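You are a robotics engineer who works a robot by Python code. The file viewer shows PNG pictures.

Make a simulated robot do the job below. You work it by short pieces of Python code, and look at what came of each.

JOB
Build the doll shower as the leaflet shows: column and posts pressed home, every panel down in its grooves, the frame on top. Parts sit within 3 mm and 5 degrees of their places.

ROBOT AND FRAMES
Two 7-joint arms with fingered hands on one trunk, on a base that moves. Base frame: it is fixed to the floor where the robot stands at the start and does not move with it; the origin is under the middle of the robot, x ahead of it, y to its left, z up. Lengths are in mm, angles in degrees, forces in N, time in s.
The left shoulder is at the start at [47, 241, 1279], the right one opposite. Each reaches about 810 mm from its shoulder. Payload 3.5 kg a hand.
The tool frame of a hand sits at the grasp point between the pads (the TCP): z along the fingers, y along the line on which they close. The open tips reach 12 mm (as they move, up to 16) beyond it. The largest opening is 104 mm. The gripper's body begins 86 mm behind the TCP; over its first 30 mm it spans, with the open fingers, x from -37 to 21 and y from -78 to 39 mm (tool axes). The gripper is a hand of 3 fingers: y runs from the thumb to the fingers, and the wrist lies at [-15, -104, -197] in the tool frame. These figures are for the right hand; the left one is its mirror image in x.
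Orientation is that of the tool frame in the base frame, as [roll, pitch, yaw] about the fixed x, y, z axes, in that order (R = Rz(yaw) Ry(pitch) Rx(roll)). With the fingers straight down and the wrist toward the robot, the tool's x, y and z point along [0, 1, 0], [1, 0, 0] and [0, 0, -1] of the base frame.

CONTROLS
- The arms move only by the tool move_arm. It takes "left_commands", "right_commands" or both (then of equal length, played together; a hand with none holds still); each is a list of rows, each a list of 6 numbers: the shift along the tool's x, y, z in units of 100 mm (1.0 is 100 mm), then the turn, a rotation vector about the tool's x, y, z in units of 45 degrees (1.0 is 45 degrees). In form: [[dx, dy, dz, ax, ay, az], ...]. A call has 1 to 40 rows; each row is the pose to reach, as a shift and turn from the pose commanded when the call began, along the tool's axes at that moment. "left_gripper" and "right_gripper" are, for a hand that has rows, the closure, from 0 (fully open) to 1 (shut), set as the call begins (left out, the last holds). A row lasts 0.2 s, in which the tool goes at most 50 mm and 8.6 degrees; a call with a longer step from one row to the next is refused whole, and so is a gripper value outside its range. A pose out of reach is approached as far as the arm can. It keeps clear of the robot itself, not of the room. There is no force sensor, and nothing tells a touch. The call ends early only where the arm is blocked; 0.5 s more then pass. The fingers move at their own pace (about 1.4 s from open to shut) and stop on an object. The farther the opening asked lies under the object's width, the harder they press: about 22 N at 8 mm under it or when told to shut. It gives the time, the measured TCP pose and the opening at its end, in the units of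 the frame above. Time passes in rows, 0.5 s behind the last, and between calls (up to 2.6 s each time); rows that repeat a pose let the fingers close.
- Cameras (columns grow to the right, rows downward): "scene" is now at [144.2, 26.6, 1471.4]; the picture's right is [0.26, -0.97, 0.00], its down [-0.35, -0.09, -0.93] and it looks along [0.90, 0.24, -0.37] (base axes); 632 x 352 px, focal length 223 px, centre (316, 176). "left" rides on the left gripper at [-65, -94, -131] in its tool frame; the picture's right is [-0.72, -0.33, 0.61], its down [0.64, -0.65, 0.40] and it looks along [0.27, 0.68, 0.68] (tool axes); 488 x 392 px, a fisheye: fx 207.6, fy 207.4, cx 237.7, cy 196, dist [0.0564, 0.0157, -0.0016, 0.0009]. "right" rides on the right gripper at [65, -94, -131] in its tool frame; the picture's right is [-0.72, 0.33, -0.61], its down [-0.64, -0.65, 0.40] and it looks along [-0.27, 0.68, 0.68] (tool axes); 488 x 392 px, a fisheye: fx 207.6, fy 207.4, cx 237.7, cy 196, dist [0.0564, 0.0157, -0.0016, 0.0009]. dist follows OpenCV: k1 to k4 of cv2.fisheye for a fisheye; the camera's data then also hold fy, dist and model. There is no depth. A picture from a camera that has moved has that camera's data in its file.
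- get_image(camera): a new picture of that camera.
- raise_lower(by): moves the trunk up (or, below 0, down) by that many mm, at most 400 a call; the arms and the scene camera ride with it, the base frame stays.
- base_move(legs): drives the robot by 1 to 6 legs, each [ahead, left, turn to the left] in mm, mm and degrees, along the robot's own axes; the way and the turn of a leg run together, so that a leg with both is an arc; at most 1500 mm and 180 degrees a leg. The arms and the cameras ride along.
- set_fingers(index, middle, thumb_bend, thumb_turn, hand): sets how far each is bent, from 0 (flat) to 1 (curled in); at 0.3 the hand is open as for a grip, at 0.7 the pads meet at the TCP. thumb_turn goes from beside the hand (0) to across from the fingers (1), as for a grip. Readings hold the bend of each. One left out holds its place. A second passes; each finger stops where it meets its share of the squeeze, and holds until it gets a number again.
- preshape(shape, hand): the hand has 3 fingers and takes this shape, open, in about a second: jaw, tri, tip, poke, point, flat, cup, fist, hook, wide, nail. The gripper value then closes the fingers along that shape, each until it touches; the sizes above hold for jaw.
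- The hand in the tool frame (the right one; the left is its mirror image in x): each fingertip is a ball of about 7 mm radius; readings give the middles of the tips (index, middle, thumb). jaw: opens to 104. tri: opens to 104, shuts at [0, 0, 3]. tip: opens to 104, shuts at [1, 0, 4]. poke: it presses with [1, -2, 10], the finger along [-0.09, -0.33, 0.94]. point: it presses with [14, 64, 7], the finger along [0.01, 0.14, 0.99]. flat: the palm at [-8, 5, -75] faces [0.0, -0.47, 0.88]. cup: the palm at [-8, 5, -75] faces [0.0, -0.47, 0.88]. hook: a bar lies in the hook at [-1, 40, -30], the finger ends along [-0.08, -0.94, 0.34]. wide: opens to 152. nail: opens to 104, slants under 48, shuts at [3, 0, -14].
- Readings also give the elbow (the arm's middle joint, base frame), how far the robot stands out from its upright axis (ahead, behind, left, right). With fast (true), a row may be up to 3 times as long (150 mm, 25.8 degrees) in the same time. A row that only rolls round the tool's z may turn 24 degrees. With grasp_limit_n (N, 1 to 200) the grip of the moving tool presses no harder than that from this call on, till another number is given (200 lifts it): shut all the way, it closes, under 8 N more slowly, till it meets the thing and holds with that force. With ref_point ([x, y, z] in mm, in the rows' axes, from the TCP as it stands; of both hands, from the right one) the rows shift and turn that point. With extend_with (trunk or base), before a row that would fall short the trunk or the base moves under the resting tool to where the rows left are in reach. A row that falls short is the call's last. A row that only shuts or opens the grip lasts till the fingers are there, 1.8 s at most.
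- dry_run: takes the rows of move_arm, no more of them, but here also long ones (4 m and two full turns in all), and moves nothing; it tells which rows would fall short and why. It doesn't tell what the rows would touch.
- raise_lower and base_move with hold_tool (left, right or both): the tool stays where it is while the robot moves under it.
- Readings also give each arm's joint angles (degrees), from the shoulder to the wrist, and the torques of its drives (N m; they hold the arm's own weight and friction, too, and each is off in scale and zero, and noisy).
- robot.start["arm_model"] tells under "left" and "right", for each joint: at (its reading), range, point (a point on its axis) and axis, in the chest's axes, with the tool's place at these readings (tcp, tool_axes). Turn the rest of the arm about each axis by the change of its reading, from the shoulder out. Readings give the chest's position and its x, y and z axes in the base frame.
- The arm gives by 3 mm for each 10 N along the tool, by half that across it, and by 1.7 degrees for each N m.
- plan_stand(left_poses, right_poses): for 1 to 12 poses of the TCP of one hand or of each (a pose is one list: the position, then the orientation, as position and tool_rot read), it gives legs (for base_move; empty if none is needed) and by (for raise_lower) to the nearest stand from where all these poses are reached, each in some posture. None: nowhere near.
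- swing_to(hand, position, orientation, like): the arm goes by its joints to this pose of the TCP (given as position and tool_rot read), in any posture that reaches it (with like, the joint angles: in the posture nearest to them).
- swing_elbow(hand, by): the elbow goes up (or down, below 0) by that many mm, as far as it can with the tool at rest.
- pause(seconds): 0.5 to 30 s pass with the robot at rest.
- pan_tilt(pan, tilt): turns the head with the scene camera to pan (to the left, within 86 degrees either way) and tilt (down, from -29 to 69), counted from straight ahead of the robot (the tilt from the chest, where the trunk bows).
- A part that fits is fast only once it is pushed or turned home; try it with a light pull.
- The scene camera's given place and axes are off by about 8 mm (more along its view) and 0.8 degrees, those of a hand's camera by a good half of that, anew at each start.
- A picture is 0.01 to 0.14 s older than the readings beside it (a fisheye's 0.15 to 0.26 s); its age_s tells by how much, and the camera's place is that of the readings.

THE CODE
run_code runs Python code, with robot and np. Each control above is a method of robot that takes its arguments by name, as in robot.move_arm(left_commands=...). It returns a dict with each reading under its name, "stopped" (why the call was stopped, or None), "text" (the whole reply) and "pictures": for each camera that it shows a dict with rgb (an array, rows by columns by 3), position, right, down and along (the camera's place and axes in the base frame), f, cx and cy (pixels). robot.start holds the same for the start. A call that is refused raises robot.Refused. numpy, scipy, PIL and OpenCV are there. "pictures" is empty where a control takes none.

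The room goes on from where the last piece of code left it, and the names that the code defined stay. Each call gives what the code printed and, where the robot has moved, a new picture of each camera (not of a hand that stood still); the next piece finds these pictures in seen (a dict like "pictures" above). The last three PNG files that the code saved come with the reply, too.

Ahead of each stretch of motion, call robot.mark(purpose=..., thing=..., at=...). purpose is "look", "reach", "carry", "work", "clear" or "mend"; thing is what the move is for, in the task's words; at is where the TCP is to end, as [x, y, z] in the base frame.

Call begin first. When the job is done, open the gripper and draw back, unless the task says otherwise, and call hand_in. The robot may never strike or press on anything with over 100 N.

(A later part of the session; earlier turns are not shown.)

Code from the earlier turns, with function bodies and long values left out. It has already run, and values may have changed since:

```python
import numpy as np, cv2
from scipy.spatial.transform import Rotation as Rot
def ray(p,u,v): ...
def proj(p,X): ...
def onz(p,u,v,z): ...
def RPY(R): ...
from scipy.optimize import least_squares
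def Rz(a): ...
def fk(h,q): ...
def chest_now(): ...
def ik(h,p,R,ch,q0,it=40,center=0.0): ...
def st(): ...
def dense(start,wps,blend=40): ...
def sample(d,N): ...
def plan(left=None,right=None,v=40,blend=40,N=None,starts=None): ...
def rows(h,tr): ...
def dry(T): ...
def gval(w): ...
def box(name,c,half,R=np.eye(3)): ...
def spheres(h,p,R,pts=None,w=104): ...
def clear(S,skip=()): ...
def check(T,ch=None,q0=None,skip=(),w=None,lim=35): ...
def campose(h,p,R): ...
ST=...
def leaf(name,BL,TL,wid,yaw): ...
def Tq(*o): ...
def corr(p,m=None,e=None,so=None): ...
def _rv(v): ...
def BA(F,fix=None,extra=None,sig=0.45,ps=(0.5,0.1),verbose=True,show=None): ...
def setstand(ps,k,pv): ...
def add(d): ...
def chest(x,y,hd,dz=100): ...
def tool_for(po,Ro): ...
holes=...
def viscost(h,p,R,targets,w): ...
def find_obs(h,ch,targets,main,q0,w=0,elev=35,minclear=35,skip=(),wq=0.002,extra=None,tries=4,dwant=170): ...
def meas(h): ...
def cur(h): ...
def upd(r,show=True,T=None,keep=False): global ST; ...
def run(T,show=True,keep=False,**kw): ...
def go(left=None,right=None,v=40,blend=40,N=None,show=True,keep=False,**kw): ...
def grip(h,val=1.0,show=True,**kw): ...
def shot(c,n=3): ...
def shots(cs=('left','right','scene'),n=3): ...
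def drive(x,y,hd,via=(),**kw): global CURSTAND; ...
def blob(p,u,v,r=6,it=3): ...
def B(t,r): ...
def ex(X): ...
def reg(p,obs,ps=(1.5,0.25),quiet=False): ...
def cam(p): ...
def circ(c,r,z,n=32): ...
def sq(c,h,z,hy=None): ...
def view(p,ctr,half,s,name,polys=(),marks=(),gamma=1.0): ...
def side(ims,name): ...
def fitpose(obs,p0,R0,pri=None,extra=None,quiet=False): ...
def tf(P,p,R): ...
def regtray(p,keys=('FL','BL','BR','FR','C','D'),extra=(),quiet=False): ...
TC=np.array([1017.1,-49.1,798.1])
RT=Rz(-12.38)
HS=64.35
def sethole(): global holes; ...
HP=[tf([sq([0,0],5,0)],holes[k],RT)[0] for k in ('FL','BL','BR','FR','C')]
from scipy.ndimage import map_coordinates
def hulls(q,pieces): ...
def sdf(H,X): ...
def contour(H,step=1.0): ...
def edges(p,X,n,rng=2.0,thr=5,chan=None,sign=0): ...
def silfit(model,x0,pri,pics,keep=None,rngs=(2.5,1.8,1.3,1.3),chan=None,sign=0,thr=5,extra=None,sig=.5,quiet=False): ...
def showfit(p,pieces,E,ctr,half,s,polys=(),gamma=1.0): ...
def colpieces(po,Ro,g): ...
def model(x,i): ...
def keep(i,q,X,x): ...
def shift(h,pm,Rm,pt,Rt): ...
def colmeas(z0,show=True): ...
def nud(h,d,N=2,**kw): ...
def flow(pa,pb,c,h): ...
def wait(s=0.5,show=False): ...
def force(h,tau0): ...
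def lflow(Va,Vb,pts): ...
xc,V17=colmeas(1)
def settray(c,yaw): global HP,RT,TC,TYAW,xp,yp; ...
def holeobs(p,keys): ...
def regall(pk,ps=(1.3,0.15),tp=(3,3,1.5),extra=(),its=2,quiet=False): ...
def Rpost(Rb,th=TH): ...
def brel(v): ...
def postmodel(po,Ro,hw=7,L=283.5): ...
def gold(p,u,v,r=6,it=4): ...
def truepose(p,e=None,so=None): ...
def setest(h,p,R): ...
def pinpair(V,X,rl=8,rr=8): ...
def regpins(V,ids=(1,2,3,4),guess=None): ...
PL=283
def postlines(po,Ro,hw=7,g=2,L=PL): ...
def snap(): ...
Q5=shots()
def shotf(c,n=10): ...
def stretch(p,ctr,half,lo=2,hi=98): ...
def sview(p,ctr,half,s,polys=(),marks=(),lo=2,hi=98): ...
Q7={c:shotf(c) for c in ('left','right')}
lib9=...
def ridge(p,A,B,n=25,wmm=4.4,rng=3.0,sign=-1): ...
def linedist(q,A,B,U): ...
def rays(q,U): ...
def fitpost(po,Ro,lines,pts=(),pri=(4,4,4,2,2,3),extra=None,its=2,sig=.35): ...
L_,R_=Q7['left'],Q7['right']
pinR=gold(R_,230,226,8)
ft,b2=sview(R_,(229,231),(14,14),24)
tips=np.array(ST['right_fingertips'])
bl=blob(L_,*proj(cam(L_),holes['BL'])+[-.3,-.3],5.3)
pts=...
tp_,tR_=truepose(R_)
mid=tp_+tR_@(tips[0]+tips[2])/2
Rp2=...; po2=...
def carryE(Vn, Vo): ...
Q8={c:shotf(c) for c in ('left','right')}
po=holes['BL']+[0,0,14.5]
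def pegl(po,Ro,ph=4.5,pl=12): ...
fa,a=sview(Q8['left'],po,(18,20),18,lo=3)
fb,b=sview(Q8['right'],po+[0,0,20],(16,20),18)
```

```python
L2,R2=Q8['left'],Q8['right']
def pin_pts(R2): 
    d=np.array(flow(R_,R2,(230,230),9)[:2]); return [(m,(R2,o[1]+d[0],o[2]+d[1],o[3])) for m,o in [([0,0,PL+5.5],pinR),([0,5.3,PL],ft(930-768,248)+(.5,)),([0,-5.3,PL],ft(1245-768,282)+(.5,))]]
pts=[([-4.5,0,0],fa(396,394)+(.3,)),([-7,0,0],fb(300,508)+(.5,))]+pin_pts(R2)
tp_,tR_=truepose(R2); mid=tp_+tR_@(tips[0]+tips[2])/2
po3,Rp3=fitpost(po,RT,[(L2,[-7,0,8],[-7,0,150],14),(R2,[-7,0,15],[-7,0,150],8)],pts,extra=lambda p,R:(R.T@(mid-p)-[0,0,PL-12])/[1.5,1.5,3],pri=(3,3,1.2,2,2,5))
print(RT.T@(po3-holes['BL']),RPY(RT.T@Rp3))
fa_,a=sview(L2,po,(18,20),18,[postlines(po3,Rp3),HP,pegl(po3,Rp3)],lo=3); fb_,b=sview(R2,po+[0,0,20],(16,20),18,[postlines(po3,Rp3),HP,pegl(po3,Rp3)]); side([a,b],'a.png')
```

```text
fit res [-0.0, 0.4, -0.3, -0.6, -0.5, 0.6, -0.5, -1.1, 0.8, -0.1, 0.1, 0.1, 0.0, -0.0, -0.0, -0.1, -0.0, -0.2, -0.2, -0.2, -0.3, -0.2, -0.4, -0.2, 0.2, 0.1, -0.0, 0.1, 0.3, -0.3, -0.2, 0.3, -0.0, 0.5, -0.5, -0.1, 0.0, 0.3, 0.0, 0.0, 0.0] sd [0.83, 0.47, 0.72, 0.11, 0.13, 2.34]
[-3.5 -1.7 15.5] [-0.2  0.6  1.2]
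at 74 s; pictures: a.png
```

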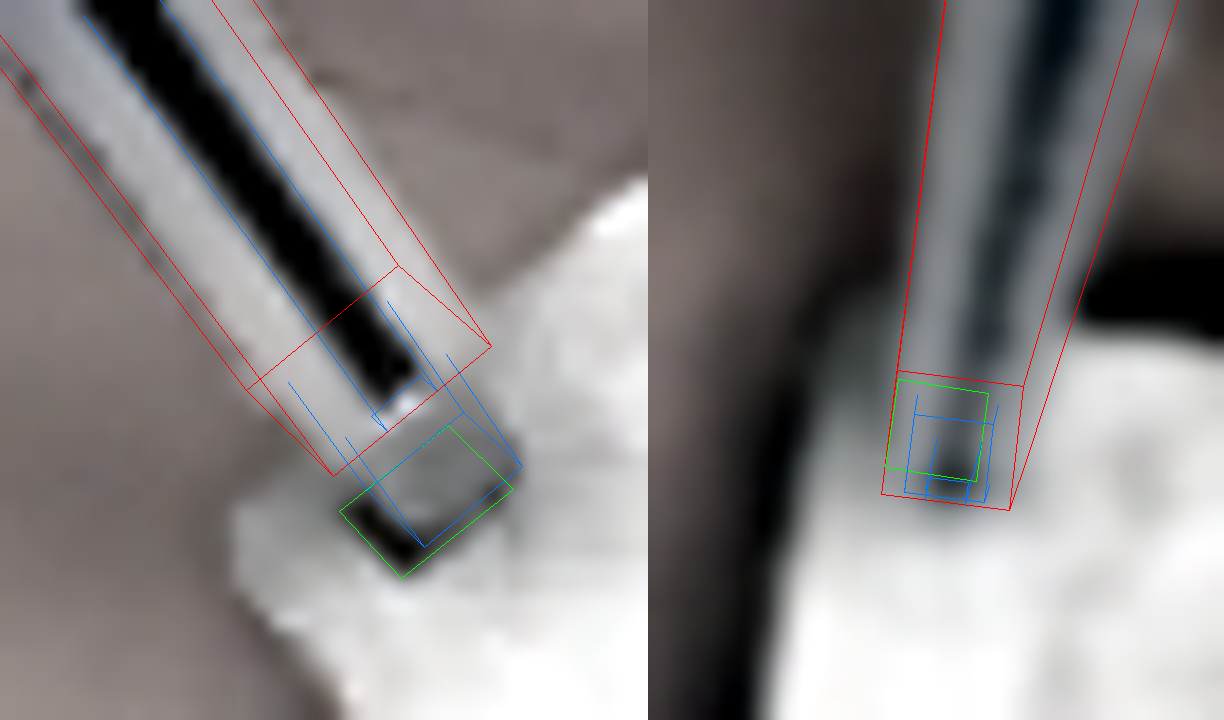

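```python
lib10=r'''
SIDES={'B':([1,0],[0,1]),'L':([0,1],[1,0]),'F':([-1,0],[0,1]),'R':([0,-1],[1,0])}
def trayedge(p,k,half,rng=2.5,span=(-64,64),n=22):
    nn,tt=[np.array(a+[0.]) for a in SIDES[k]]; q=cam(p); P=np.array([TC+RT@(nn*half+tt*t) for t in np.linspace(*span,n)])
    X=proj(q,P); d=proj(q,P+RT@tt)-X; d/=np.linalg.norm(d,axis=1,keepdims=True); N=np.stack([-d[:,1],d[:,0]],1); N*=np.sign(((proj(q,P+RT@nn)-X)*N).sum(1))[:,None]
    Y,ok,g=edges(p,X,N,rng,thr=10,sign=-1); return Y[ok]
def edgeoff(p,k,Y):
    nn=np.array(SIDES[k][0]+[0.]); return np.array([(RT.T@(onz(cam(p),u,v,TC[2])-TC))@nn for u,v in Y])
def reg2(p,obs,halves,ps=(2,.15),quiet=False,spans={}):
    for it in range(2):
        EY={k:trayedge(p,k,h,span=spans.get(k,(-64,64))) for k,h in halves.items()}; q0=corr(p)
        D={k:rays(q0,Y)@np.stack([q0['right'],q0['down'],q0['along']],1) for k,Y in EY.items() if len(Y)>3}
        def res(e):
            q=corr(p,None,e); A=np.stack([q['right'],q['down'],q['along']],1)
            r=[(proj(q,X)-o[1:3])/(o[3] if len(o)>3 else .35) for X,o in obs]
            for k,d in D.items():
                nn,tt=[np.array(a+[0.]) for a in SIDES[k]]; r.append(linedist(q,TC+RT@(nn*halves[k]-tt*60),TC+RT@(nn*halves[k]+tt*60),d@A.T)/.45)
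            return np.concatenate(r+[e/np.array([ps[0]]*3+[ps[1]]*3)])
        s=least_squares(res,p.get('E',np.zeros(6)),loss='cauchy',f_scale=1.5); p['E']=s.x
    if not quiet: print('reg2',p['cam'],np.round(s.x,2).tolist(),'pts',np.round(s.fun[:2*len(obs)],1).tolist(),{k:(len(Y),round(float(np.median(edgeoff(p,k,Y))),1)) for k,Y in EY.items() if len(Y)})
'''
open('lib10.py','w').write(lib10); exec(lib10)
P5=Q5['right']; reg(P5,[(TC+RT@X,o) for X,o in holeobs(P5,('FL','BL','FR','D'))],ps=(2,.15))
for nm,p_ in (('Q5r',P5),('V17r',V17['right']),('Q7l',L_),('Q8r',R2),('Q7r',R_)):
    print(nm,{k:(len(Y:=trayedge(p_,k,74.5)),np.round(np.percentile(edgeoff(p_,k,Y),[25,50,75]),1).tolist() if len(Y) else None) for k in SIDES})
side([sview(p_,TC,(50,52),6,[tf([sq([0,0],74.5,0)],TC,RT),HP],marks=[holes['D']])[1] for p_ in (P5,R2)],'a.png')
```

```text
reg right [0.64, 0.06, 1.66, 0.03, 0.05, 0.01] res [0.1, -0.1, 0.5, 0.4, -0.0, 0.2, -1.0, -0.9]
Q5r {'B': (13, [78.8, 78.9, 79.0]), 'L': (22, [78.6, 78.8, 78.8]), 'F': (22, [79.0, 79.1, 79.3]), 'R': (19, [77.2, 78.7, 79.2])}
V17r {'B': (22, [78.4, 78.5, 78.7]), 'L': (22, [78.4, 78.5, 78.6]), 'F': (22, [78.0, 78.2, 78.3]), 'R': (6, [78.3, 78.3, 78.3])}
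Q7l {'B': (17, [77.9, 78.0, 78.3]), 'L': (0, None), 'F': (0, None), 'R': (15, [78.1, 78.2, 78.3])}
Q8r {'B': (11, [78.5, 78.8, 78.9]), 'L': (22, [78.4, 78.6, 78.7]), 'F': (22, [78.6, 78.8, 78.9]), 'R': (11, [78.4, 78.6, 78.8])}
Q7r {'B': (14, [78.7, 78.9, 79.2]), 'L': (22, [78.5, 78.6, 78.7]), 'F': (22, [78.7, 78.8, 78.9]), 'R': (14, [78.6, 78.9, 79.0])}
at 74 s; pictures: a.png
```

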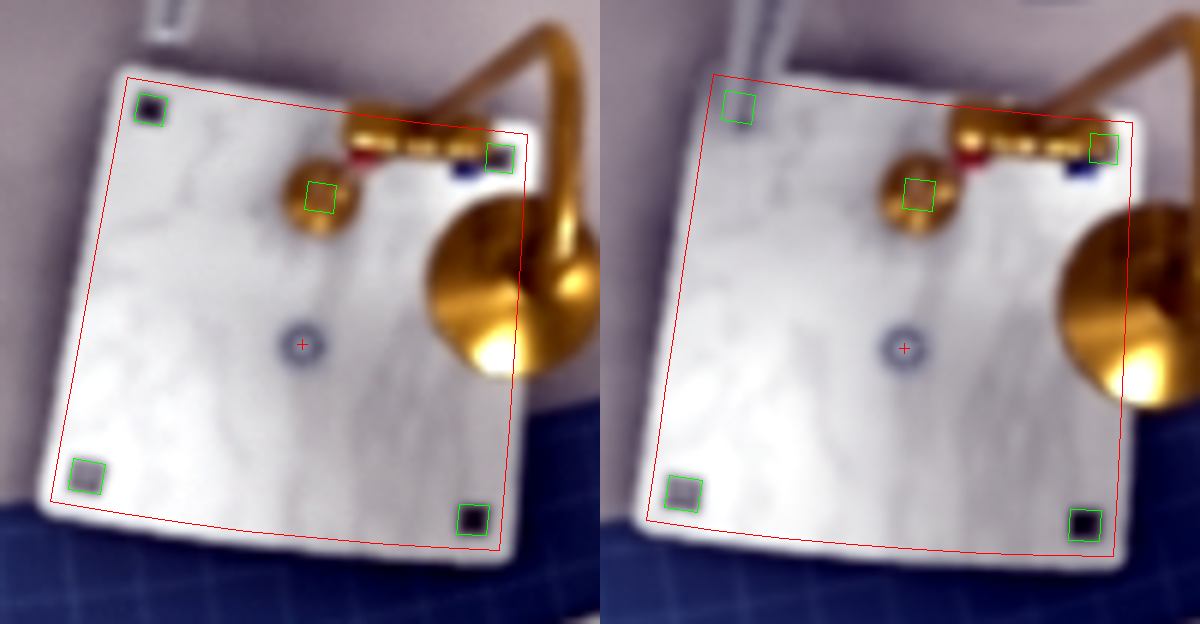

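```python
HR={k:78.8 for k in 'BLFR'}
for p_ in (R_,R2): reg2(p_,[(TC+RT@X,o) for X,o in holeobs(p_,('FL','FR'))],HR)
e7=proj(cam(R_),po2+Rp2@[-7,0,0]); print(e7,fb(300,508)[1:],[flow(R_,R2,c,5) for c in [(219,272),(218,278),(217,284)]])
pts=[([-4.5,0,0],fa(396,394)+(.3,)),([-7,0,0],(R2,e7[0]+.03,e7[1]+.3,.4))]+pin_pts(R2)
tp_,tR_=truepose(R2); mid=tp_+tR_@(tips[0]+tips[2])/2
po3,Rp3=fitpost(po,RT,[(L2,[-7,0,8],[-7,0,150],14),(R2,[-7,0,15],[-7,0,150],8)],pts,extra=lambda p,R:(R.T@(mid-p)-[0,0,PL-12])/[1.5,1.5,3],pri=(3,3,1.2,2,2,5))
print(RT.T@(po3-holes['BL']),RPY(RT.T@Rp3))
a7,A7=truepose(R_); print('carried by the hand:',RT.T@(tp_+tR_@A7.T@(po2-a7)-holes['BL']))
```

```text
reg2 right [-0.83, -0.56, 2.05, 0.05, -0.02, 0.04] pts [0.9, -0.5, 0.8, 0.2] {'B': (17, 78.9), 'L': (22, 78.7), 'F': (22, 78.8), 'R': (17, 78.7)}
reg2 right [-0.12, -0.69, 0.82, 0.05, 0.01, 0.02] pts [1.1, -0.4, -0.0, 0.5] {'B': (12, 79.0), 'L': (22, 78.7), 'F': (22, 78.9), 'R': (11, 78.7)}
[213.5 295.3] (213.16666666666666, 296.72222222222223) [[0.2, -0.11, 0.99], [0.04, 0.1, 0.99], [-0.16, 0.46, 0.99]]
fit res [-0.3, 0.1, -0.6, 0.1, -0.5, 0.8, -0.4, -1.0, 0.6, -0.1, 0.1, 0.1, 0.1, -0.0, 0.1, -0.0, -0.0, -0.2, -0.1, -0.2, -0.3, -0.1, -0.2, -0.1, -0.0, -0.2, -0.1, -0.0, 0.1, -0.5, -0.2, 0.1, -0.7, 0.6, 0.1, -0.0, 0.0, -0.0, 0.0, 0.0, 0.0] sd [0.7, 0.45, 0.66, 0.1, 0.11, 2.35]
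[-1.6 -1.9 14.2] [-0.2  0.5  1.1]
carried by the hand: [-1.5 -3.6 16.3]
at 74 s; pictures: none, as the robot has not moved
```

```python
nud('right',[1.5,1.9,-1.5],N=1,show=False); wait()
def look(prevL,prevR,keysR=('FL','FR'),n=8):
    V={c:shotf(c,n) for c in ('left','right')}; V['left']['E']=carryE(V['left'],prevL)
    obs=[]; q=cam(prevL)
    for k in LKEYS:
        u,v=proj(q,holes[k]); f=flow(prevL,V['left'],(u,v),8); obs.append((holes[k],(V['left'],u+f[0],v+f[1],.1)))
    V['left']['E0']=V['left']['E'].copy(); E0=V['left']['E'].copy()
    def res(e): return np.concatenate([(proj(corr(V['left'],None,e),X)-o[1:3])/.1 for X,o in obs]+[(e-E0)/[.5,.5,.5,.1,.1,.1]])
    s=least_squares(res,E0,loss='soft_l1'); V['left']['E']=s.x; print('left shift px',[np.round(np.array(o[1:3])-proj(q,X),2).tolist() for X,o in obs])
    V['right']['E']=prevR['E']; reg2(V['right'],[(TC+RT@X,o) for X,o in holeobs(V['right'],keysR)],HR)
    return V['left'],V['right']
LKEYS=('FL','BR','FR','D')
L3,R3=look(L2,R2)
print('in hand',[flow(R_,R3,c,5) for c in [(230,226),(219,272),(218,278),(217,284)]])
po=holes['BL']+[0,0,12.7]
fa_,a=sview(L3,po,(18,20),18,[postlines(po,RT),HP,pegl(po,RT)],lo=3); fb,b=sview(R3,po+[0,0,20],(16,20),18,[postlines(po,RT),HP,pegl(po,RT)]); side([a,b],'a.png')
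fa,a=sview(L3,po,(18,20),18,lo=1); fb,b=sview(R3,po+[0,0,20],(16,20),18); side([a,b],'b.png')
```

```text
left shift px [[-0.04, -0.04], [-0.01, -0.01], [-0.02, -0.02], [-0.03, -0.06]]
reg2 right [0.56, -0.66, 2.5, 0.06, 0.04, -0.01] pts [0.8, -0.5, 0.5, 0.1] {'B': (17, 78.8), 'L': (21, 78.6), 'F': (22, 78.8), 'R': (12, 78.6)}
Traceback (most recent call last):
  File "code75", line 15, in <module>
    print('in hand',[flow(R_,R3,c,5) for c in [(230,226),(219,272),(218,278),(217,284)]])
                     ~~~~^^^^^^^^^^^
  File "code41", line 5, in flow
    cc,M=cv2.findTransformECC(A,Bm,M,cv2.MOTION_TRANSLATION,(3,100,1e-5),None,1); return np.round([M[0,2]-(u-h),M[1,2]-(v-h),cc],2).tolist()
         ~~~~~~~~~~~~~~~~~~~~^^^^^^^^^^^^^^^^^^^^^^^^^^^^^^^^^^^^^^^^^^^^^^^^^^^
cv2.error: OpenCV(4.12.0) /io/opencv/modules/video/src/ecc.cpp:574: error: (-7:Iterations do not converge) NaN encountered. in function 'findTransformECC'
at 75 s; pictures: scene
```

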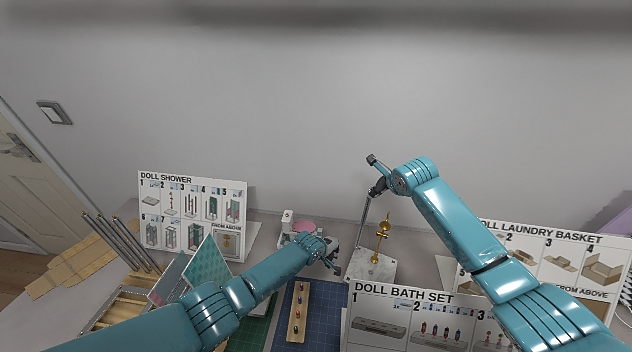

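```python
_flow=flow
def flow(*a):
    try: return _flow(*a)
    except cv2.error: return [np.nan,np.nan,0]
print('in hand',[flow(R_,R3,c,6) for c in [(230,226),(219,272),(218,278),(217,284)]])
po=holes['BL']+[0,0,12.7]
fa_,a=sview(L3,po,(18,20),18,[postlines(po,RT),HP,pegl(po,RT)],lo=3); fb,b=sview(R3,po+[0,0,20],(16,20),18,[postlines(po,RT),HP,pegl(po,RT)]); side([a,b],'a.png')
fa,a=sview(L3,po,(18,20),18,lo=1); fb,b=sview(R3,po+[0,0,20],(16,20),18); side([a,b],'b.png')
```

```text
in hand [[0.77, -0.38, 0.94], [-13.13, 7.9, 0.81], [nan, nan, 0], [nan, nan, 0]]
at 75 s; pictures: a.png, b.png
```

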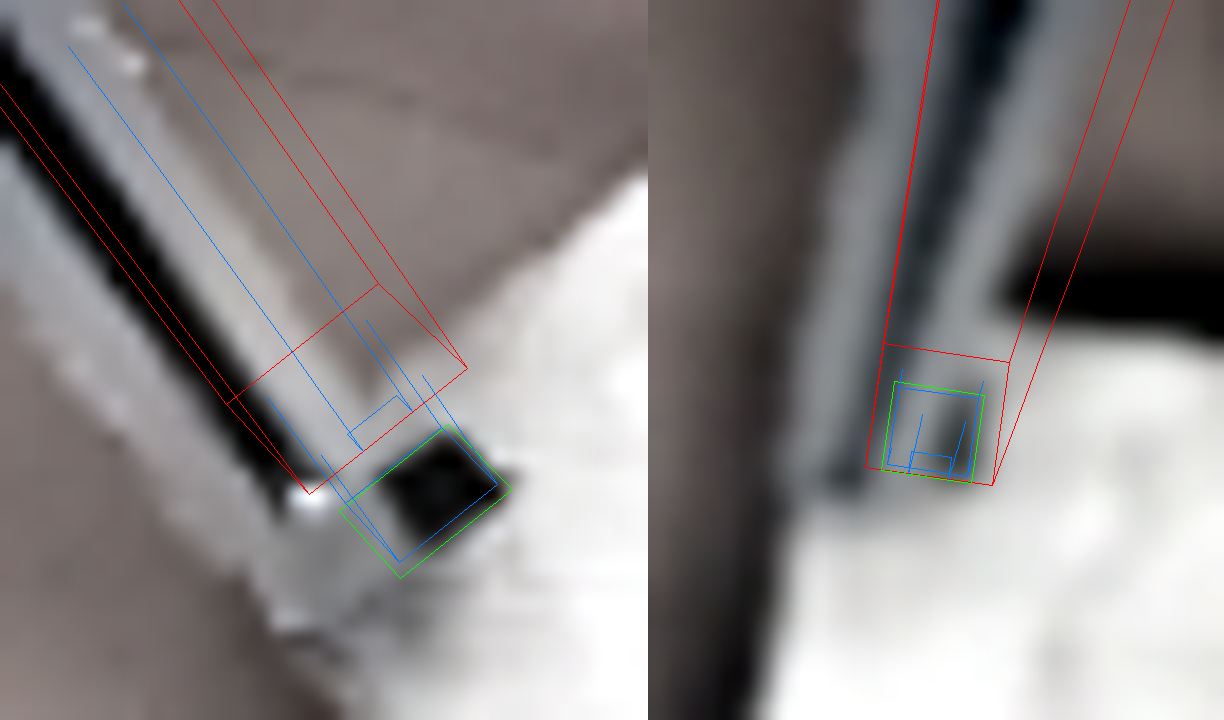

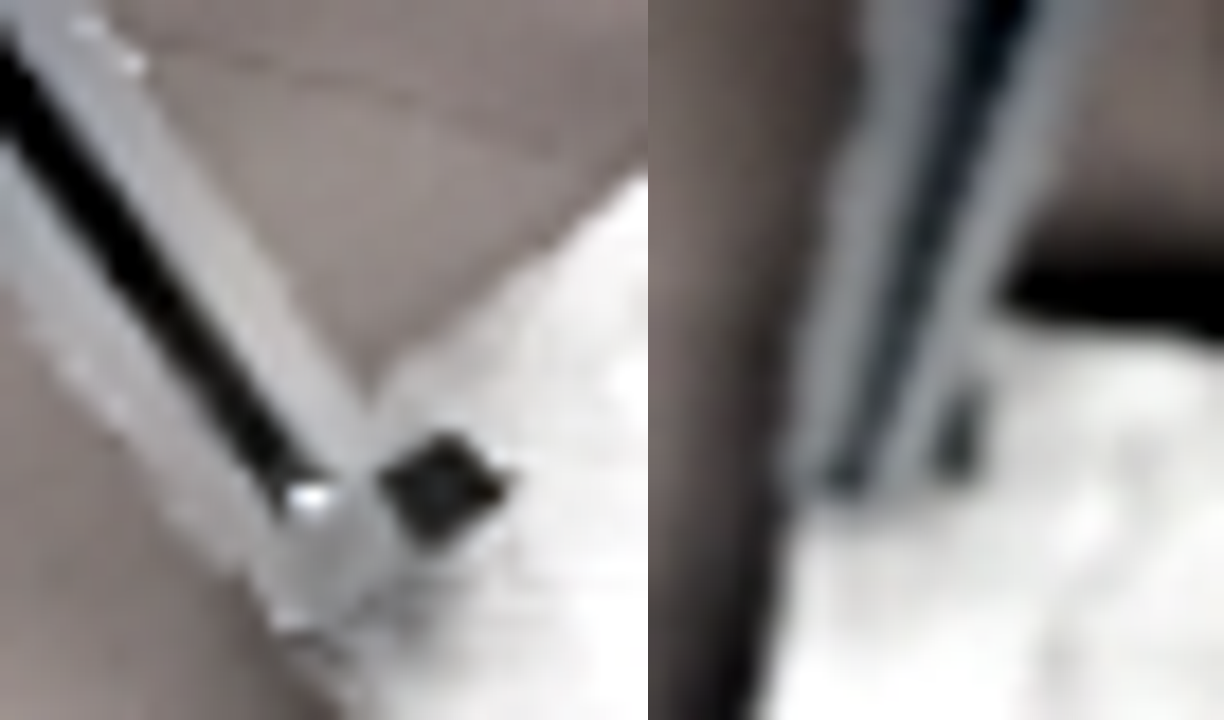

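```python
print(ST['right_fingertips'],ST['right_bend'],ST['right_gripper_width'])
robot.mark(purpose="mend",thing="post",at=cur('right')[0].tolist())
r=upd(robot.set_fingers(middle=0.55,hand='right'),False,None,True)
print(ST['right_fingertips'],ST['right_bend'],ST['right_gripper_width'],ST['right_shape'])
wait()
print(ST['right_fingertips'],ST['right_bend'],ST['right_gripper_width'])
L4,R4=look(L3,R3)
fa,a=sview(L4,po,(18,20),18,[HP],lo=1); fb,b=sview(R4,po+[0,0,20],(16,20),18,[HP]); side([a,b],'b.png')
side([view(p_,(238,228),(28,28),11,None)[1] for p_ in (R3,R4)],'a.png')
```

```text
[[6.2, 8.2, 4.7], [-10.6, 6.1, 2.2], [-0.5, -12.9, 3.1]] [0.68, 0.71, 0.66, 1.0] 4.8
[[5.2, 8.9, 4.1], [-11.1, 13.9, 2.3], [0.1, -12.0, 3.0]] [0.67, 0.66, 0.67, 1.0] 6.9 fingers
[[5.2, 8.9, 4.1], [-11.1, 13.9, 2.3], [0.1, -12.0, 3.0]] [0.67, 0.66, 0.67, 1.0] 6.9
left shift px [[0.03, 0.03], [0.01, 0.01], [0.02, 0.01], [0.03, 0.02]]
reg2 right [0.54, -0.7, 2.26, 0.06, 0.02, -0.02] pts [1.0, -0.4, 0.5, 0.3] {'B': (15, 78.9), 'L': (22, 78.6), 'F': (22, 78.9), 'R': (12, 78.7)}
at 76 s; pictures: scene, b.png, a.png
```

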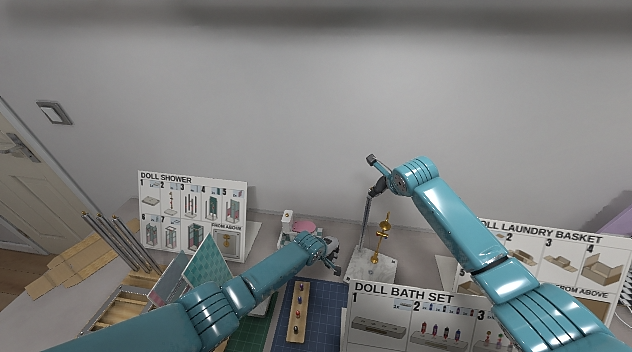

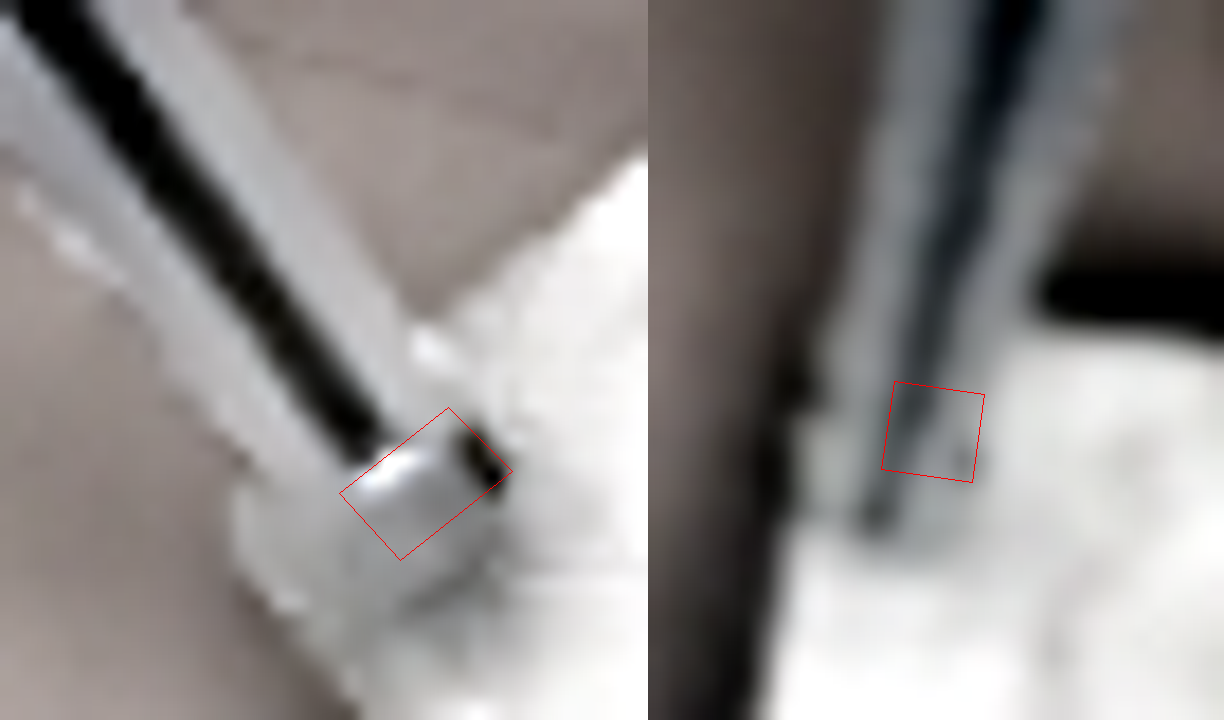

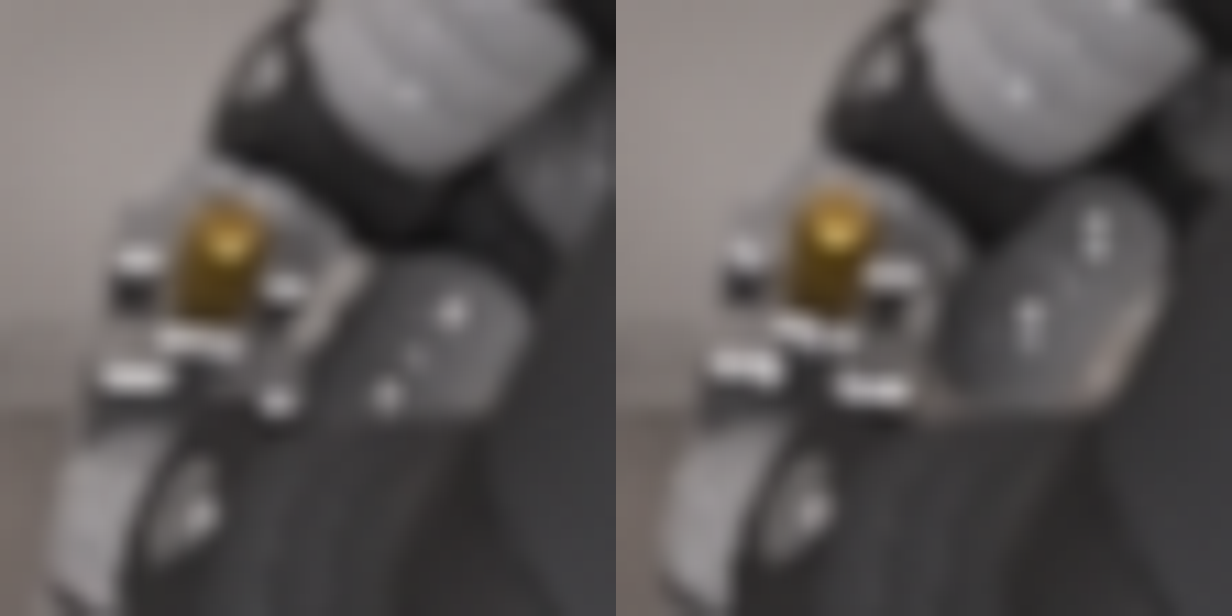

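```python
def darkend(p,po,Ro,face=(-1,0)):
    # end of the dark groove stripe, along the stripe
    q=cam(p); I=p.get('f32',p['rgb']).astype(float).mean(-1); f=np.array([face[0],face[1],0.])
    U=ridge(p,po+Ro@(7*f+[0,0,6]),po+Ro@(7*f+[0,0,40]),10,rng=2.5); c=U.mean(0); d=np.linalg.svd(U-c)[2][0]
    e=proj(q,po+Ro@(4.5*f)); d*=np.sign((e-c)@d); c=c+d*((e-c)@d); s=np.arange(-7,5,.05); n=np.array([-d[1],d[0]])
    pr=np.mean([map_coordinates(I,[c[1]+s*d[1]+o*n[1],c[0]+s*d[0]+o*n[0]],order=1) for o in (-.5,0,.5)],0)
    lo=np.median(pr[s<-4.5]); sides=np.mean([map_coordinates(I,[c[1]-5*d[1]+o*n[1],c[0]-5*d[0]+o*n[0]],order=1) for o in np.array([[-1],[1]])*4.5*q['f']/np.linalg.norm(po-q['position'])])
    k=np.argmax((pr>(lo+sides)/2)&(s>-4.5)); return (p,*(c+d*s[k]),.25)
pts=[([-4.5,0,0],fa(372,453)+(.3,)),([-5.5,0,0],fb(877-648,522)+(.35,)),([0,0,PL+5.5],gold(R4,229.5,225,8))]
def handmid(Rpic):
    tp_,tR_=truepose(Rpic); t=Rpic['tips']['right']; return tp_+tR_@(t[0]+t[2])/2
mid=handmid(R4)
po4,Rp4=fitpost(holes['BL']+RT@[-8,4,13],RT@_rv(np.radians([.8,1.6,0])),[(L4,[-7,0,8],[-7,0,150],14),(R4,[-7,0,15],[-7,0,150],8)],pts,extra=lambda p,R:(R.T@(mid-p)-[0,0,PL-12])/[1.5,1.5,3],pri=(4,4,1.5,2,2,4))
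print(RT.T@(po4-holes['BL']),RPY(RT.T@Rp4),darkend(L4,po4,Rp4)[1:],fa(372,453)[1:])
fa_,a=sview(L4,po,(18,20),18,[postlines(po4,Rp4),HP,pegl(po4,Rp4)],lo=3); fb_,b=sview(R4,po+[0,0,20],(16,20),18,[postlines(po4,Rp4),HP,pegl(po4,Rp4)]); side([a,b],'a.png')
view(R4,(230,231),(14,14),22,'b.png',[postlines(po4,Rp4)])
```

```text
fit res [-0.6, 1.1, 2.2, -0.2, 0.1, -0.2, 0.4, 0.4, 0.2, 0.4, 0.3, 0.3, 0.4, 0.5, 0.3, 0.4, 0.3, 0.2, 0.2, 0.5, -1.4, -1.4, -1.1, -0.5, -0.7, -0.9, -0.7, -0.5, 1.0, -0.5, -1.2, -0.1, -0.0, 0.2, -0.0, 0.0, -0.4] sd [0.68, 0.5, 0.72, 0.19, 0.13, 2.91]
[-7.4  3.1 14.4] [ 0.2  2.1 -3.6] (np.float64(260.30121059694983), np.float64(140.7518253038418), 0.25) (260.1666666666667, 140.66666666666666)
at 76 s; pictures: a.png, b.png
```

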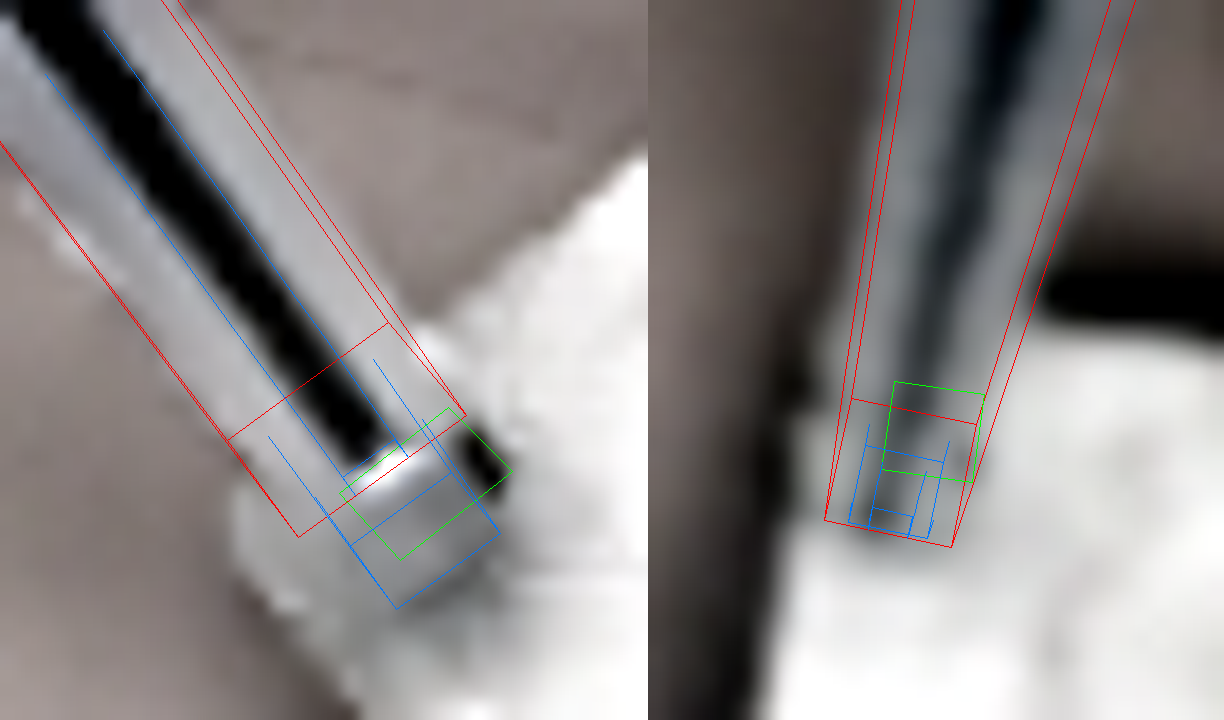

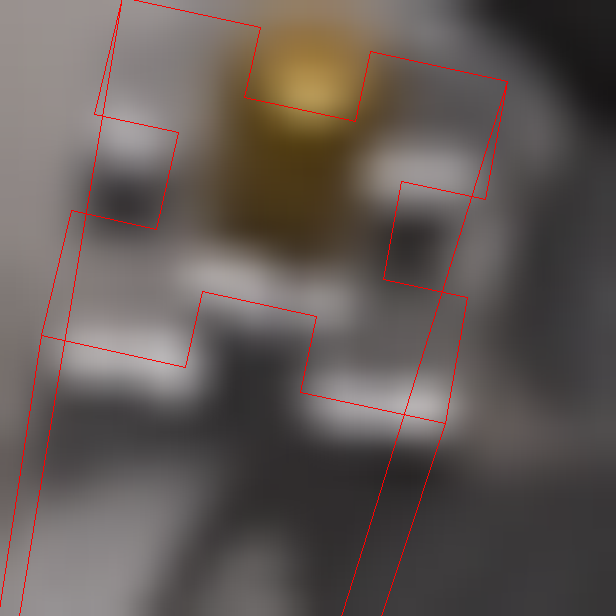

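```python
robot.mark(purpose="carry",thing="post",at=(holes['BL']+[0,0,271]).tolist())
setest('right',*truepose(R4))
Rm=RT@Rot.from_euler('xyz',[0.2,2.1,-2.3],degrees=True).as_matrix()
go(right=[shift('right',po4,Rm,holes['BL']+[0,0,15],RT)],N=3,keep=True,show=False); wait()
print(ST['right_fingertips'],ST['right_bend'],ST['right_gripper_width'])
L5,R5=look(L4,R4)
def postmeas(Lp,Rp_,po,Ro,hole,dark0,pin0,face=(-1,0),show=True):
    f=np.array([face[0],face[1],0.]); mid=handmid(Rp_)
    for it in range(2):
        pts=[(4.5*f,darkend(Lp,po,Ro,face)),([0,0,PL+5.5],gold(Rp_,*pin0,8))]
        if dark0 is not None: pts.append(([-5.5,0,0],(Rp_,*dark0,.45)))
        po,Ro=fitpost(po,Ro,[(Lp,7*f+[0,0,8],7*f+[0,0,150],14)],pts,extra=lambda p,R:(R.T@(mid-p)-[0,0,PL-12])/[1.5,1.5,3],pri=(4,4,1.5,2,2,.5),its=1)
    print('foot',RT.T@(po-holes[hole]),'tilt',RPY(RT.T@Ro))
    fa,a=sview(Lp,holes[hole]+[0,0,13],(18,20),18,[postlines(po,Ro),HP,pegl(po,Ro)],lo=2); fb,b=sview(Rp_,holes[hole]+[0,0,30],(16,20),18,[postlines(po,Ro),HP,pegl(po,Ro)]); side([a,b],'a.png')
    fa,a=sview(Lp,holes[hole]+[0,0,13],(18,20),18,lo=2); fb,b=sview(Rp_,holes[hole]+[0,0,30],(16,20),18); side([a,b],'b.png')
    return po,Ro,fa,fb
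print('in hand',[flow(R4,R5,c,6) for c in [(230,226),(216,278),(214,286)]])
d4=np.array(fb(877-648,522)[1:]); print(d4)
po5,Rp5,fa,fb=postmeas(L5,R5,holes['BL']+[0,0,15],RT,'BL',d4,(229.5,225))
```

```text
[[5.2, 8.9, 4.1], [-11.1, 13.9, 2.3], [0.1, -12.0, 3.0]] [0.67, 0.66, 0.67, 1.0] 7.0
left shift px [[-0.04, -0.06], [0.01, -0.01], [-0.04, -0.03], [0.0, -0.02]]
reg2 right [-0.1, -1.96, 0.89, 0.08, -0.0, -0.01] pts [0.1, 0.0, 0.4, 0.0] {'B': (10, 78.9), 'L': (22, 78.7), 'F': (22, 78.8), 'R': (12, 78.8)}
in hand [[0.01, -0.16, 0.98], [0.54, -0.06, 0.97], [-0.43, 4.46, 0.92]]
[210.2 298.5]
fit res [-0.9, 0.1, 0.1, 0.0, 3.1, 1.5, -0.2, -0.1, -0.1, -0.2, -0.0, -0.2, 0.1, -0.1, 0.1, 0.1, 0.2, 0.1, 0.2, 0.3, 0.2, 0.2, 0.3, -0.1, -0.0, -1.6, -0.0, 0.2, 0.0] sd [1.07, 0.44, 0.92, 0.09, 0.14, 0.5]
fit res [-0.6, 0.2, 0.1, 0.0, 3.3, 1.0, -0.2, -0.0, -0.1, -0.1, -0.0, -0.2, -0.0, -0.0, -0.0, 0.1, 0.2, 0.3, 0.2, 0.2, 0.0, 0.2, 0.5, 0.1, -0.1, -0.3, -0.0, -0.0, 0.0] sd [0.92, 0.4, 0.8, 0.09, 0.13, 0.5]
foot [ 0.1 -0.3 12.1] tilt [-0.2  0.4  0. ]
at 78 s; pictures: scene, a.png, b.png
```

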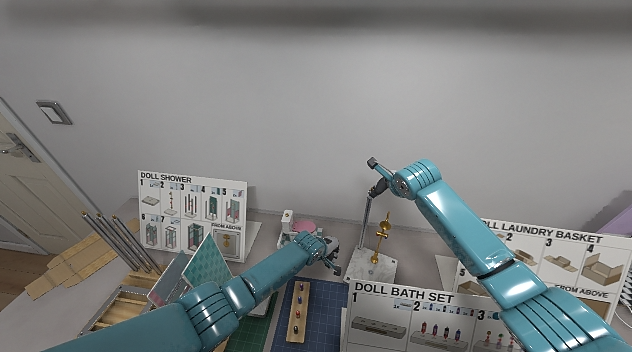

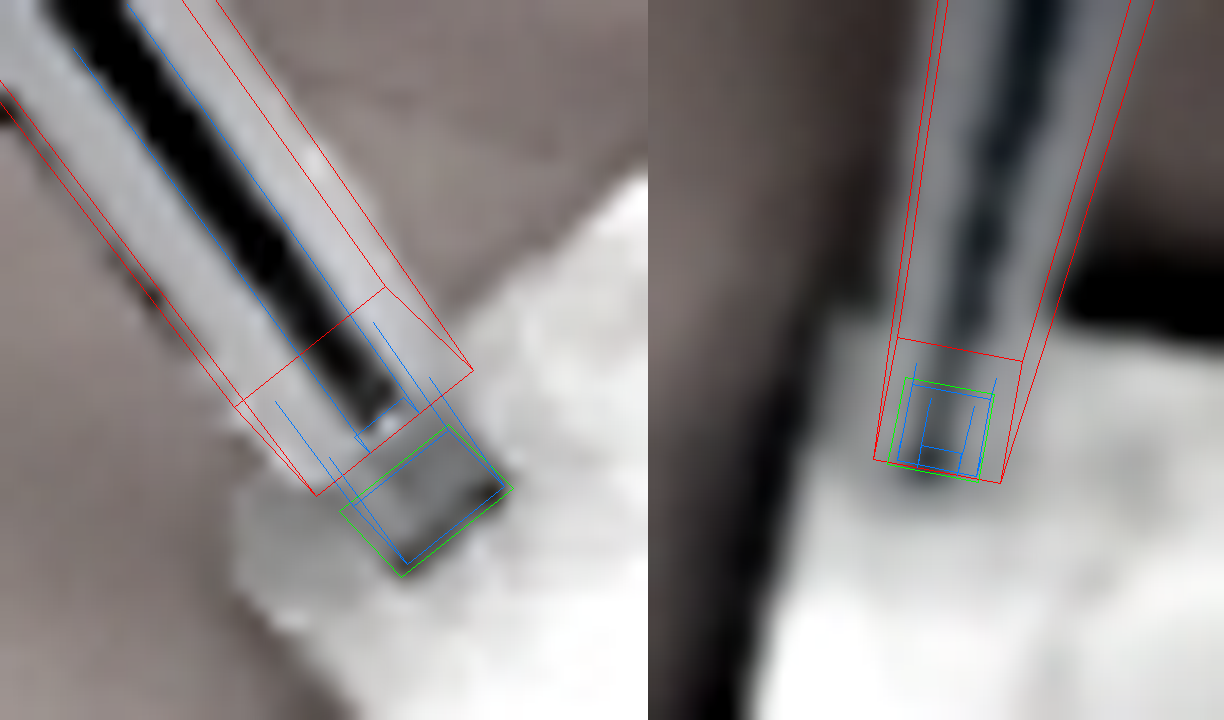

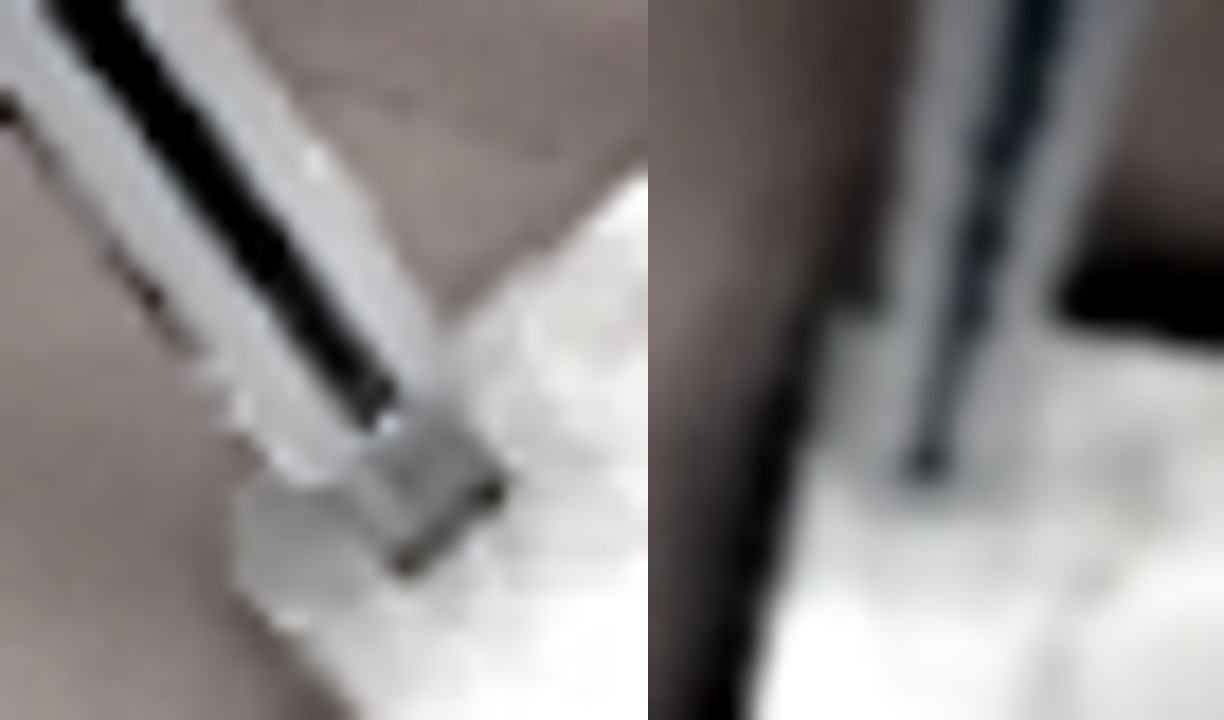

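```python
robot.mark(purpose="work",thing="post",at=(holes['BL']+[0,0,271]).tolist())
tau0=np.array(ST['right_joint torques'])
p,R=cur('right')
run({'right':[(p+RT@np.array(d),R) for d in ([.7,.1,-.3],[.7,.1,-2],[.7,.1,-4],[.7,.1,-6])]},keep=True,show=False); wait()
print('force',force('right',tau0),ST['right_fingertips'])
L6,R6=look(L5,R5)
print('in hand',[flow(R5,R6,c,6) for c in [(230,226),(216,278)]])
po6,Rp6,fa,fb=postmeas(L6,R6,holes['BL']+[0,0,8],RT,'BL',None,(229.5,225))
print(darkend(L5,po5,Rp5)[1:3],darkend(L6,po6,Rp6)[1:3],proj(cam(L6),holes['BL']+[0,0,0])-proj(cam(L6),holes['BL']+[0,0,6]))
```

```text
force [-1.  -0.2 -3.3] [[5.2, 8.9, 4.1], [-11.1, 13.9, 2.3], [0.9, -12.3, 2.9]]
left shift px [[-0.17, 0.01], [-0.16, 0.09], [-0.25, 0.04], [-0.17, 0.07]]
reg2 right [1.34, -0.92, 1.44, 0.06, 0.05, -0.03] pts [0.5, -0.7, 0.1, 0.3] {'B': (10, 78.9), 'L': (22, 78.7), 'F': (22, 78.8), 'R': (10, 78.7)}
in hand [[-0.16, -0.56, 0.94], [0.82, -0.08, 0.98]]
fit res [-0.2, 0.3, 0.2, 0.2, -0.3, -0.2, -0.2, -0.1, -0.2, -0.1, -0.1, -0.0, -0.0, -0.0, 0.0, 0.1, 0.2, 0.3, -0.7, -0.7, 0.2, 0.3, -0.7, 0.8, -0.3, 0.1, -0.0] sd [1.47, 0.59, 1.18, 0.1, 0.18, 0.5]
fit res [-0.2, 0.1, 0.2, 0.1, -0.2, -0.2, -0.2, -0.1, -0.2, -0.1, -0.1, -0.0, -0.0, 0.0, 0.1, 0.0, 0.2, 0.2, -0.5, -0.7, 0.0, -0.1, 0.0, 0.3, 0.0, 0.0, -0.0] sd [1.38, 0.56, 1.1, 0.1, 0.18, 0.5]
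foot [ 1.5 -2.3  9.7] tilt [-0.6  0.2 -0. ]
(np.float64(260.7108124374644), np.float64(137.64995495362726)) (np.float64(262.13942722147317), np.float64(137.49096930316395)) [2.1 2.9]
at 79 s; pictures: scene, right, a.png, b.png
```

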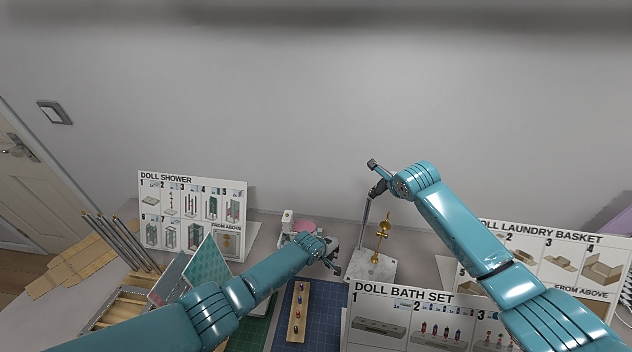

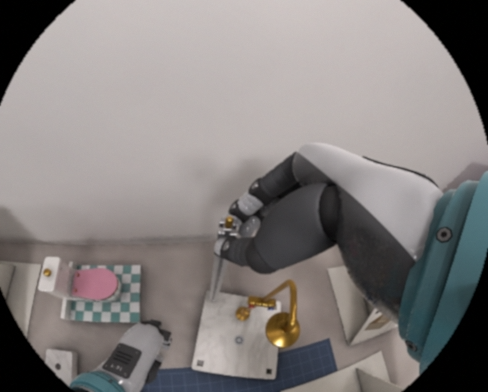

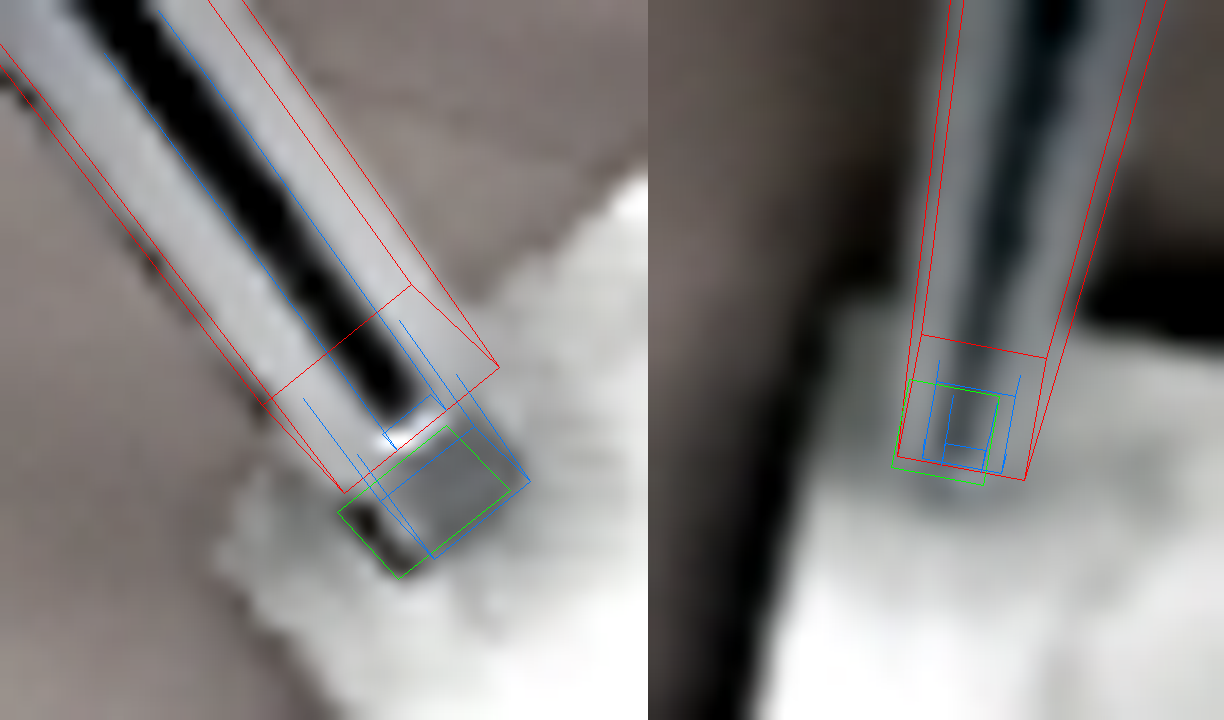

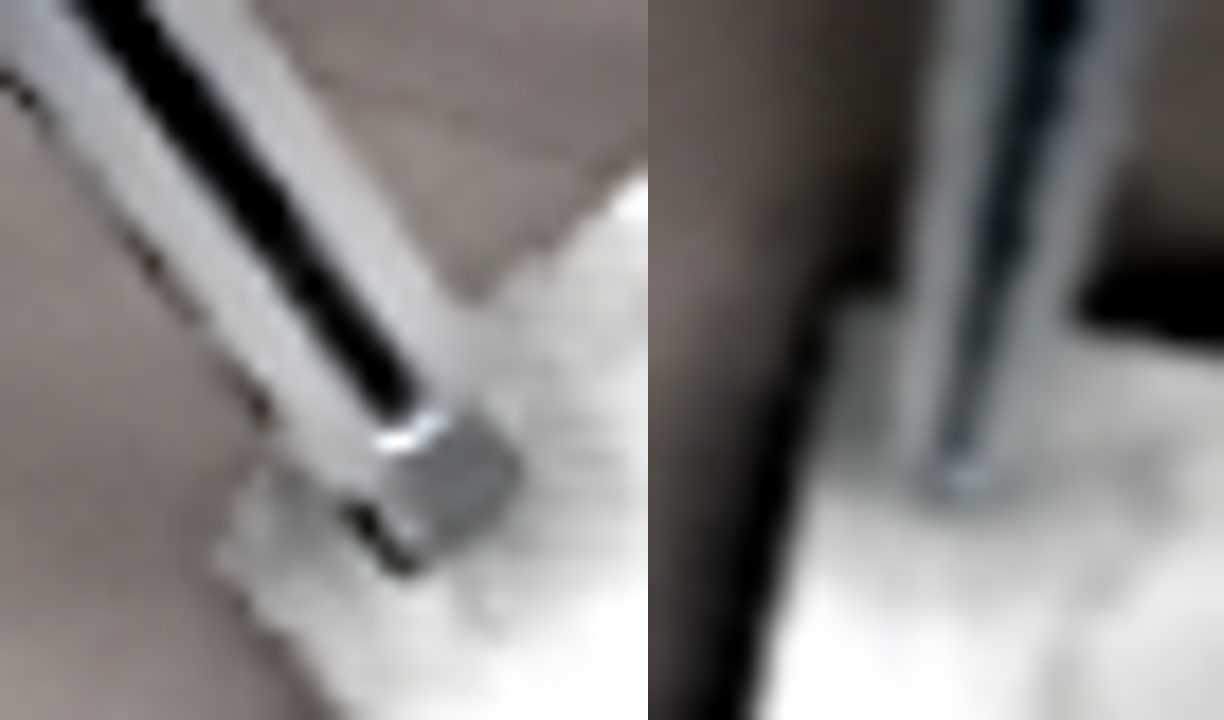

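```python
p,R=cur('right')
run({'right':[(p+RT@np.array(d),R) for d in ([0,0,3.5],[.4,1.2,5.5],[.4,2.3,5.5],[.4,2.3,4.3])]},keep=True,show=False); wait()
print('force',force('right',tau0),ST['right_fingertips'])
L7,R7=look(L6,R6)
print('in hand',[flow(R5,R7,c,6) for c in [(230,226),(216,278)]])
po7,Rp7,fa,fb=postmeas(L7,R7,holes['BL']+[0,0,12.5],RT,'BL',None,(229.5,225))
print(darkend(L7,po7,Rp7)[1:3])
for p_ in (R4,R5,R6,R7): a,A=truepose(p_); print(RT.T@(a-holes['BL']),np.round(RPY(A),2).tolist(),RT.T@(a+A@truepose(R5)[1].T@(holes['BL']+RT@[-1,-.3,13.8]-truepose(R5)[0])-holes['BL']))
```

```text
force [-1.2 -0.7  0.9] [[5.2, 8.9, 4.1], [-11.1, 13.9, 2.3], [-0.2, -11.8, 3.1]]
left shift px [[0.24, 0.03], [0.14, -0.1], [0.25, -0.05], [0.21, -0.08]]
reg2 right [-0.61, -0.75, 0.91, 0.05, -0.04, -0.02] pts [0.1, 0.1, 0.9, 0.2] {'B': (10, 79.0), 'L': (22, 78.7), 'F': (22, 78.9), 'R': (11, 78.8)}
in hand [[-0.23, -0.19, 0.97], [1.12, -0.23, 0.98]]
fit res [-0.6, 0.4, -0.4, -0.0, -0.1, -0.2, -0.1, -0.1, -0.1, -0.2, -0.2, -0.3, -0.1, -0.2, -0.2, -0.1, -0.1, -0.1, -0.3, 1.0, -0.4, -0.3, -0.4, -0.1, -0.3, 0.3, -0.1] sd [1.39, 0.55, 1.1, 0.1, 0.18, 0.5]
fit res [-0.6, 0.4, -0.4, -0.0, -0.1, -0.2, -0.1, -0.1, -0.1, -0.2, -0.2, -0.4, -0.1, -0.1, -0.2, -0.1, -0.2, -0.1, -0.3, 1.0, -0.4, 0.0, -0.0, -0.0, -0.0, -0.0, -0.1] sd [1.38, 0.55, 1.09, 0.1, 0.18, 0.5]
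foot [-0.6 -1.7 12.2] tilt [-0.8  0.4 -0.1]
(np.float64(261.7858188161505), np.float64(137.0606693295609))
[  4.6  -3.7 283.2] [-172.18, -29.6, 57.46] [-9.5  0.8 11.1]
[  2.8  -3.4 286.2] [-174.68, -30.03, 61.06] [-1.  -0.3 13.8]
[  2.3  -5.1 282.1] [-174.79, -30.17, 61.15] [-0.9 -1.4  9.7]
[  1.6  -0.7 283.8] [-174.54, -30.03, 61.07] [-2.8  2.6 11.4]
at 81 s; pictures: scene, a.png, b.png
```

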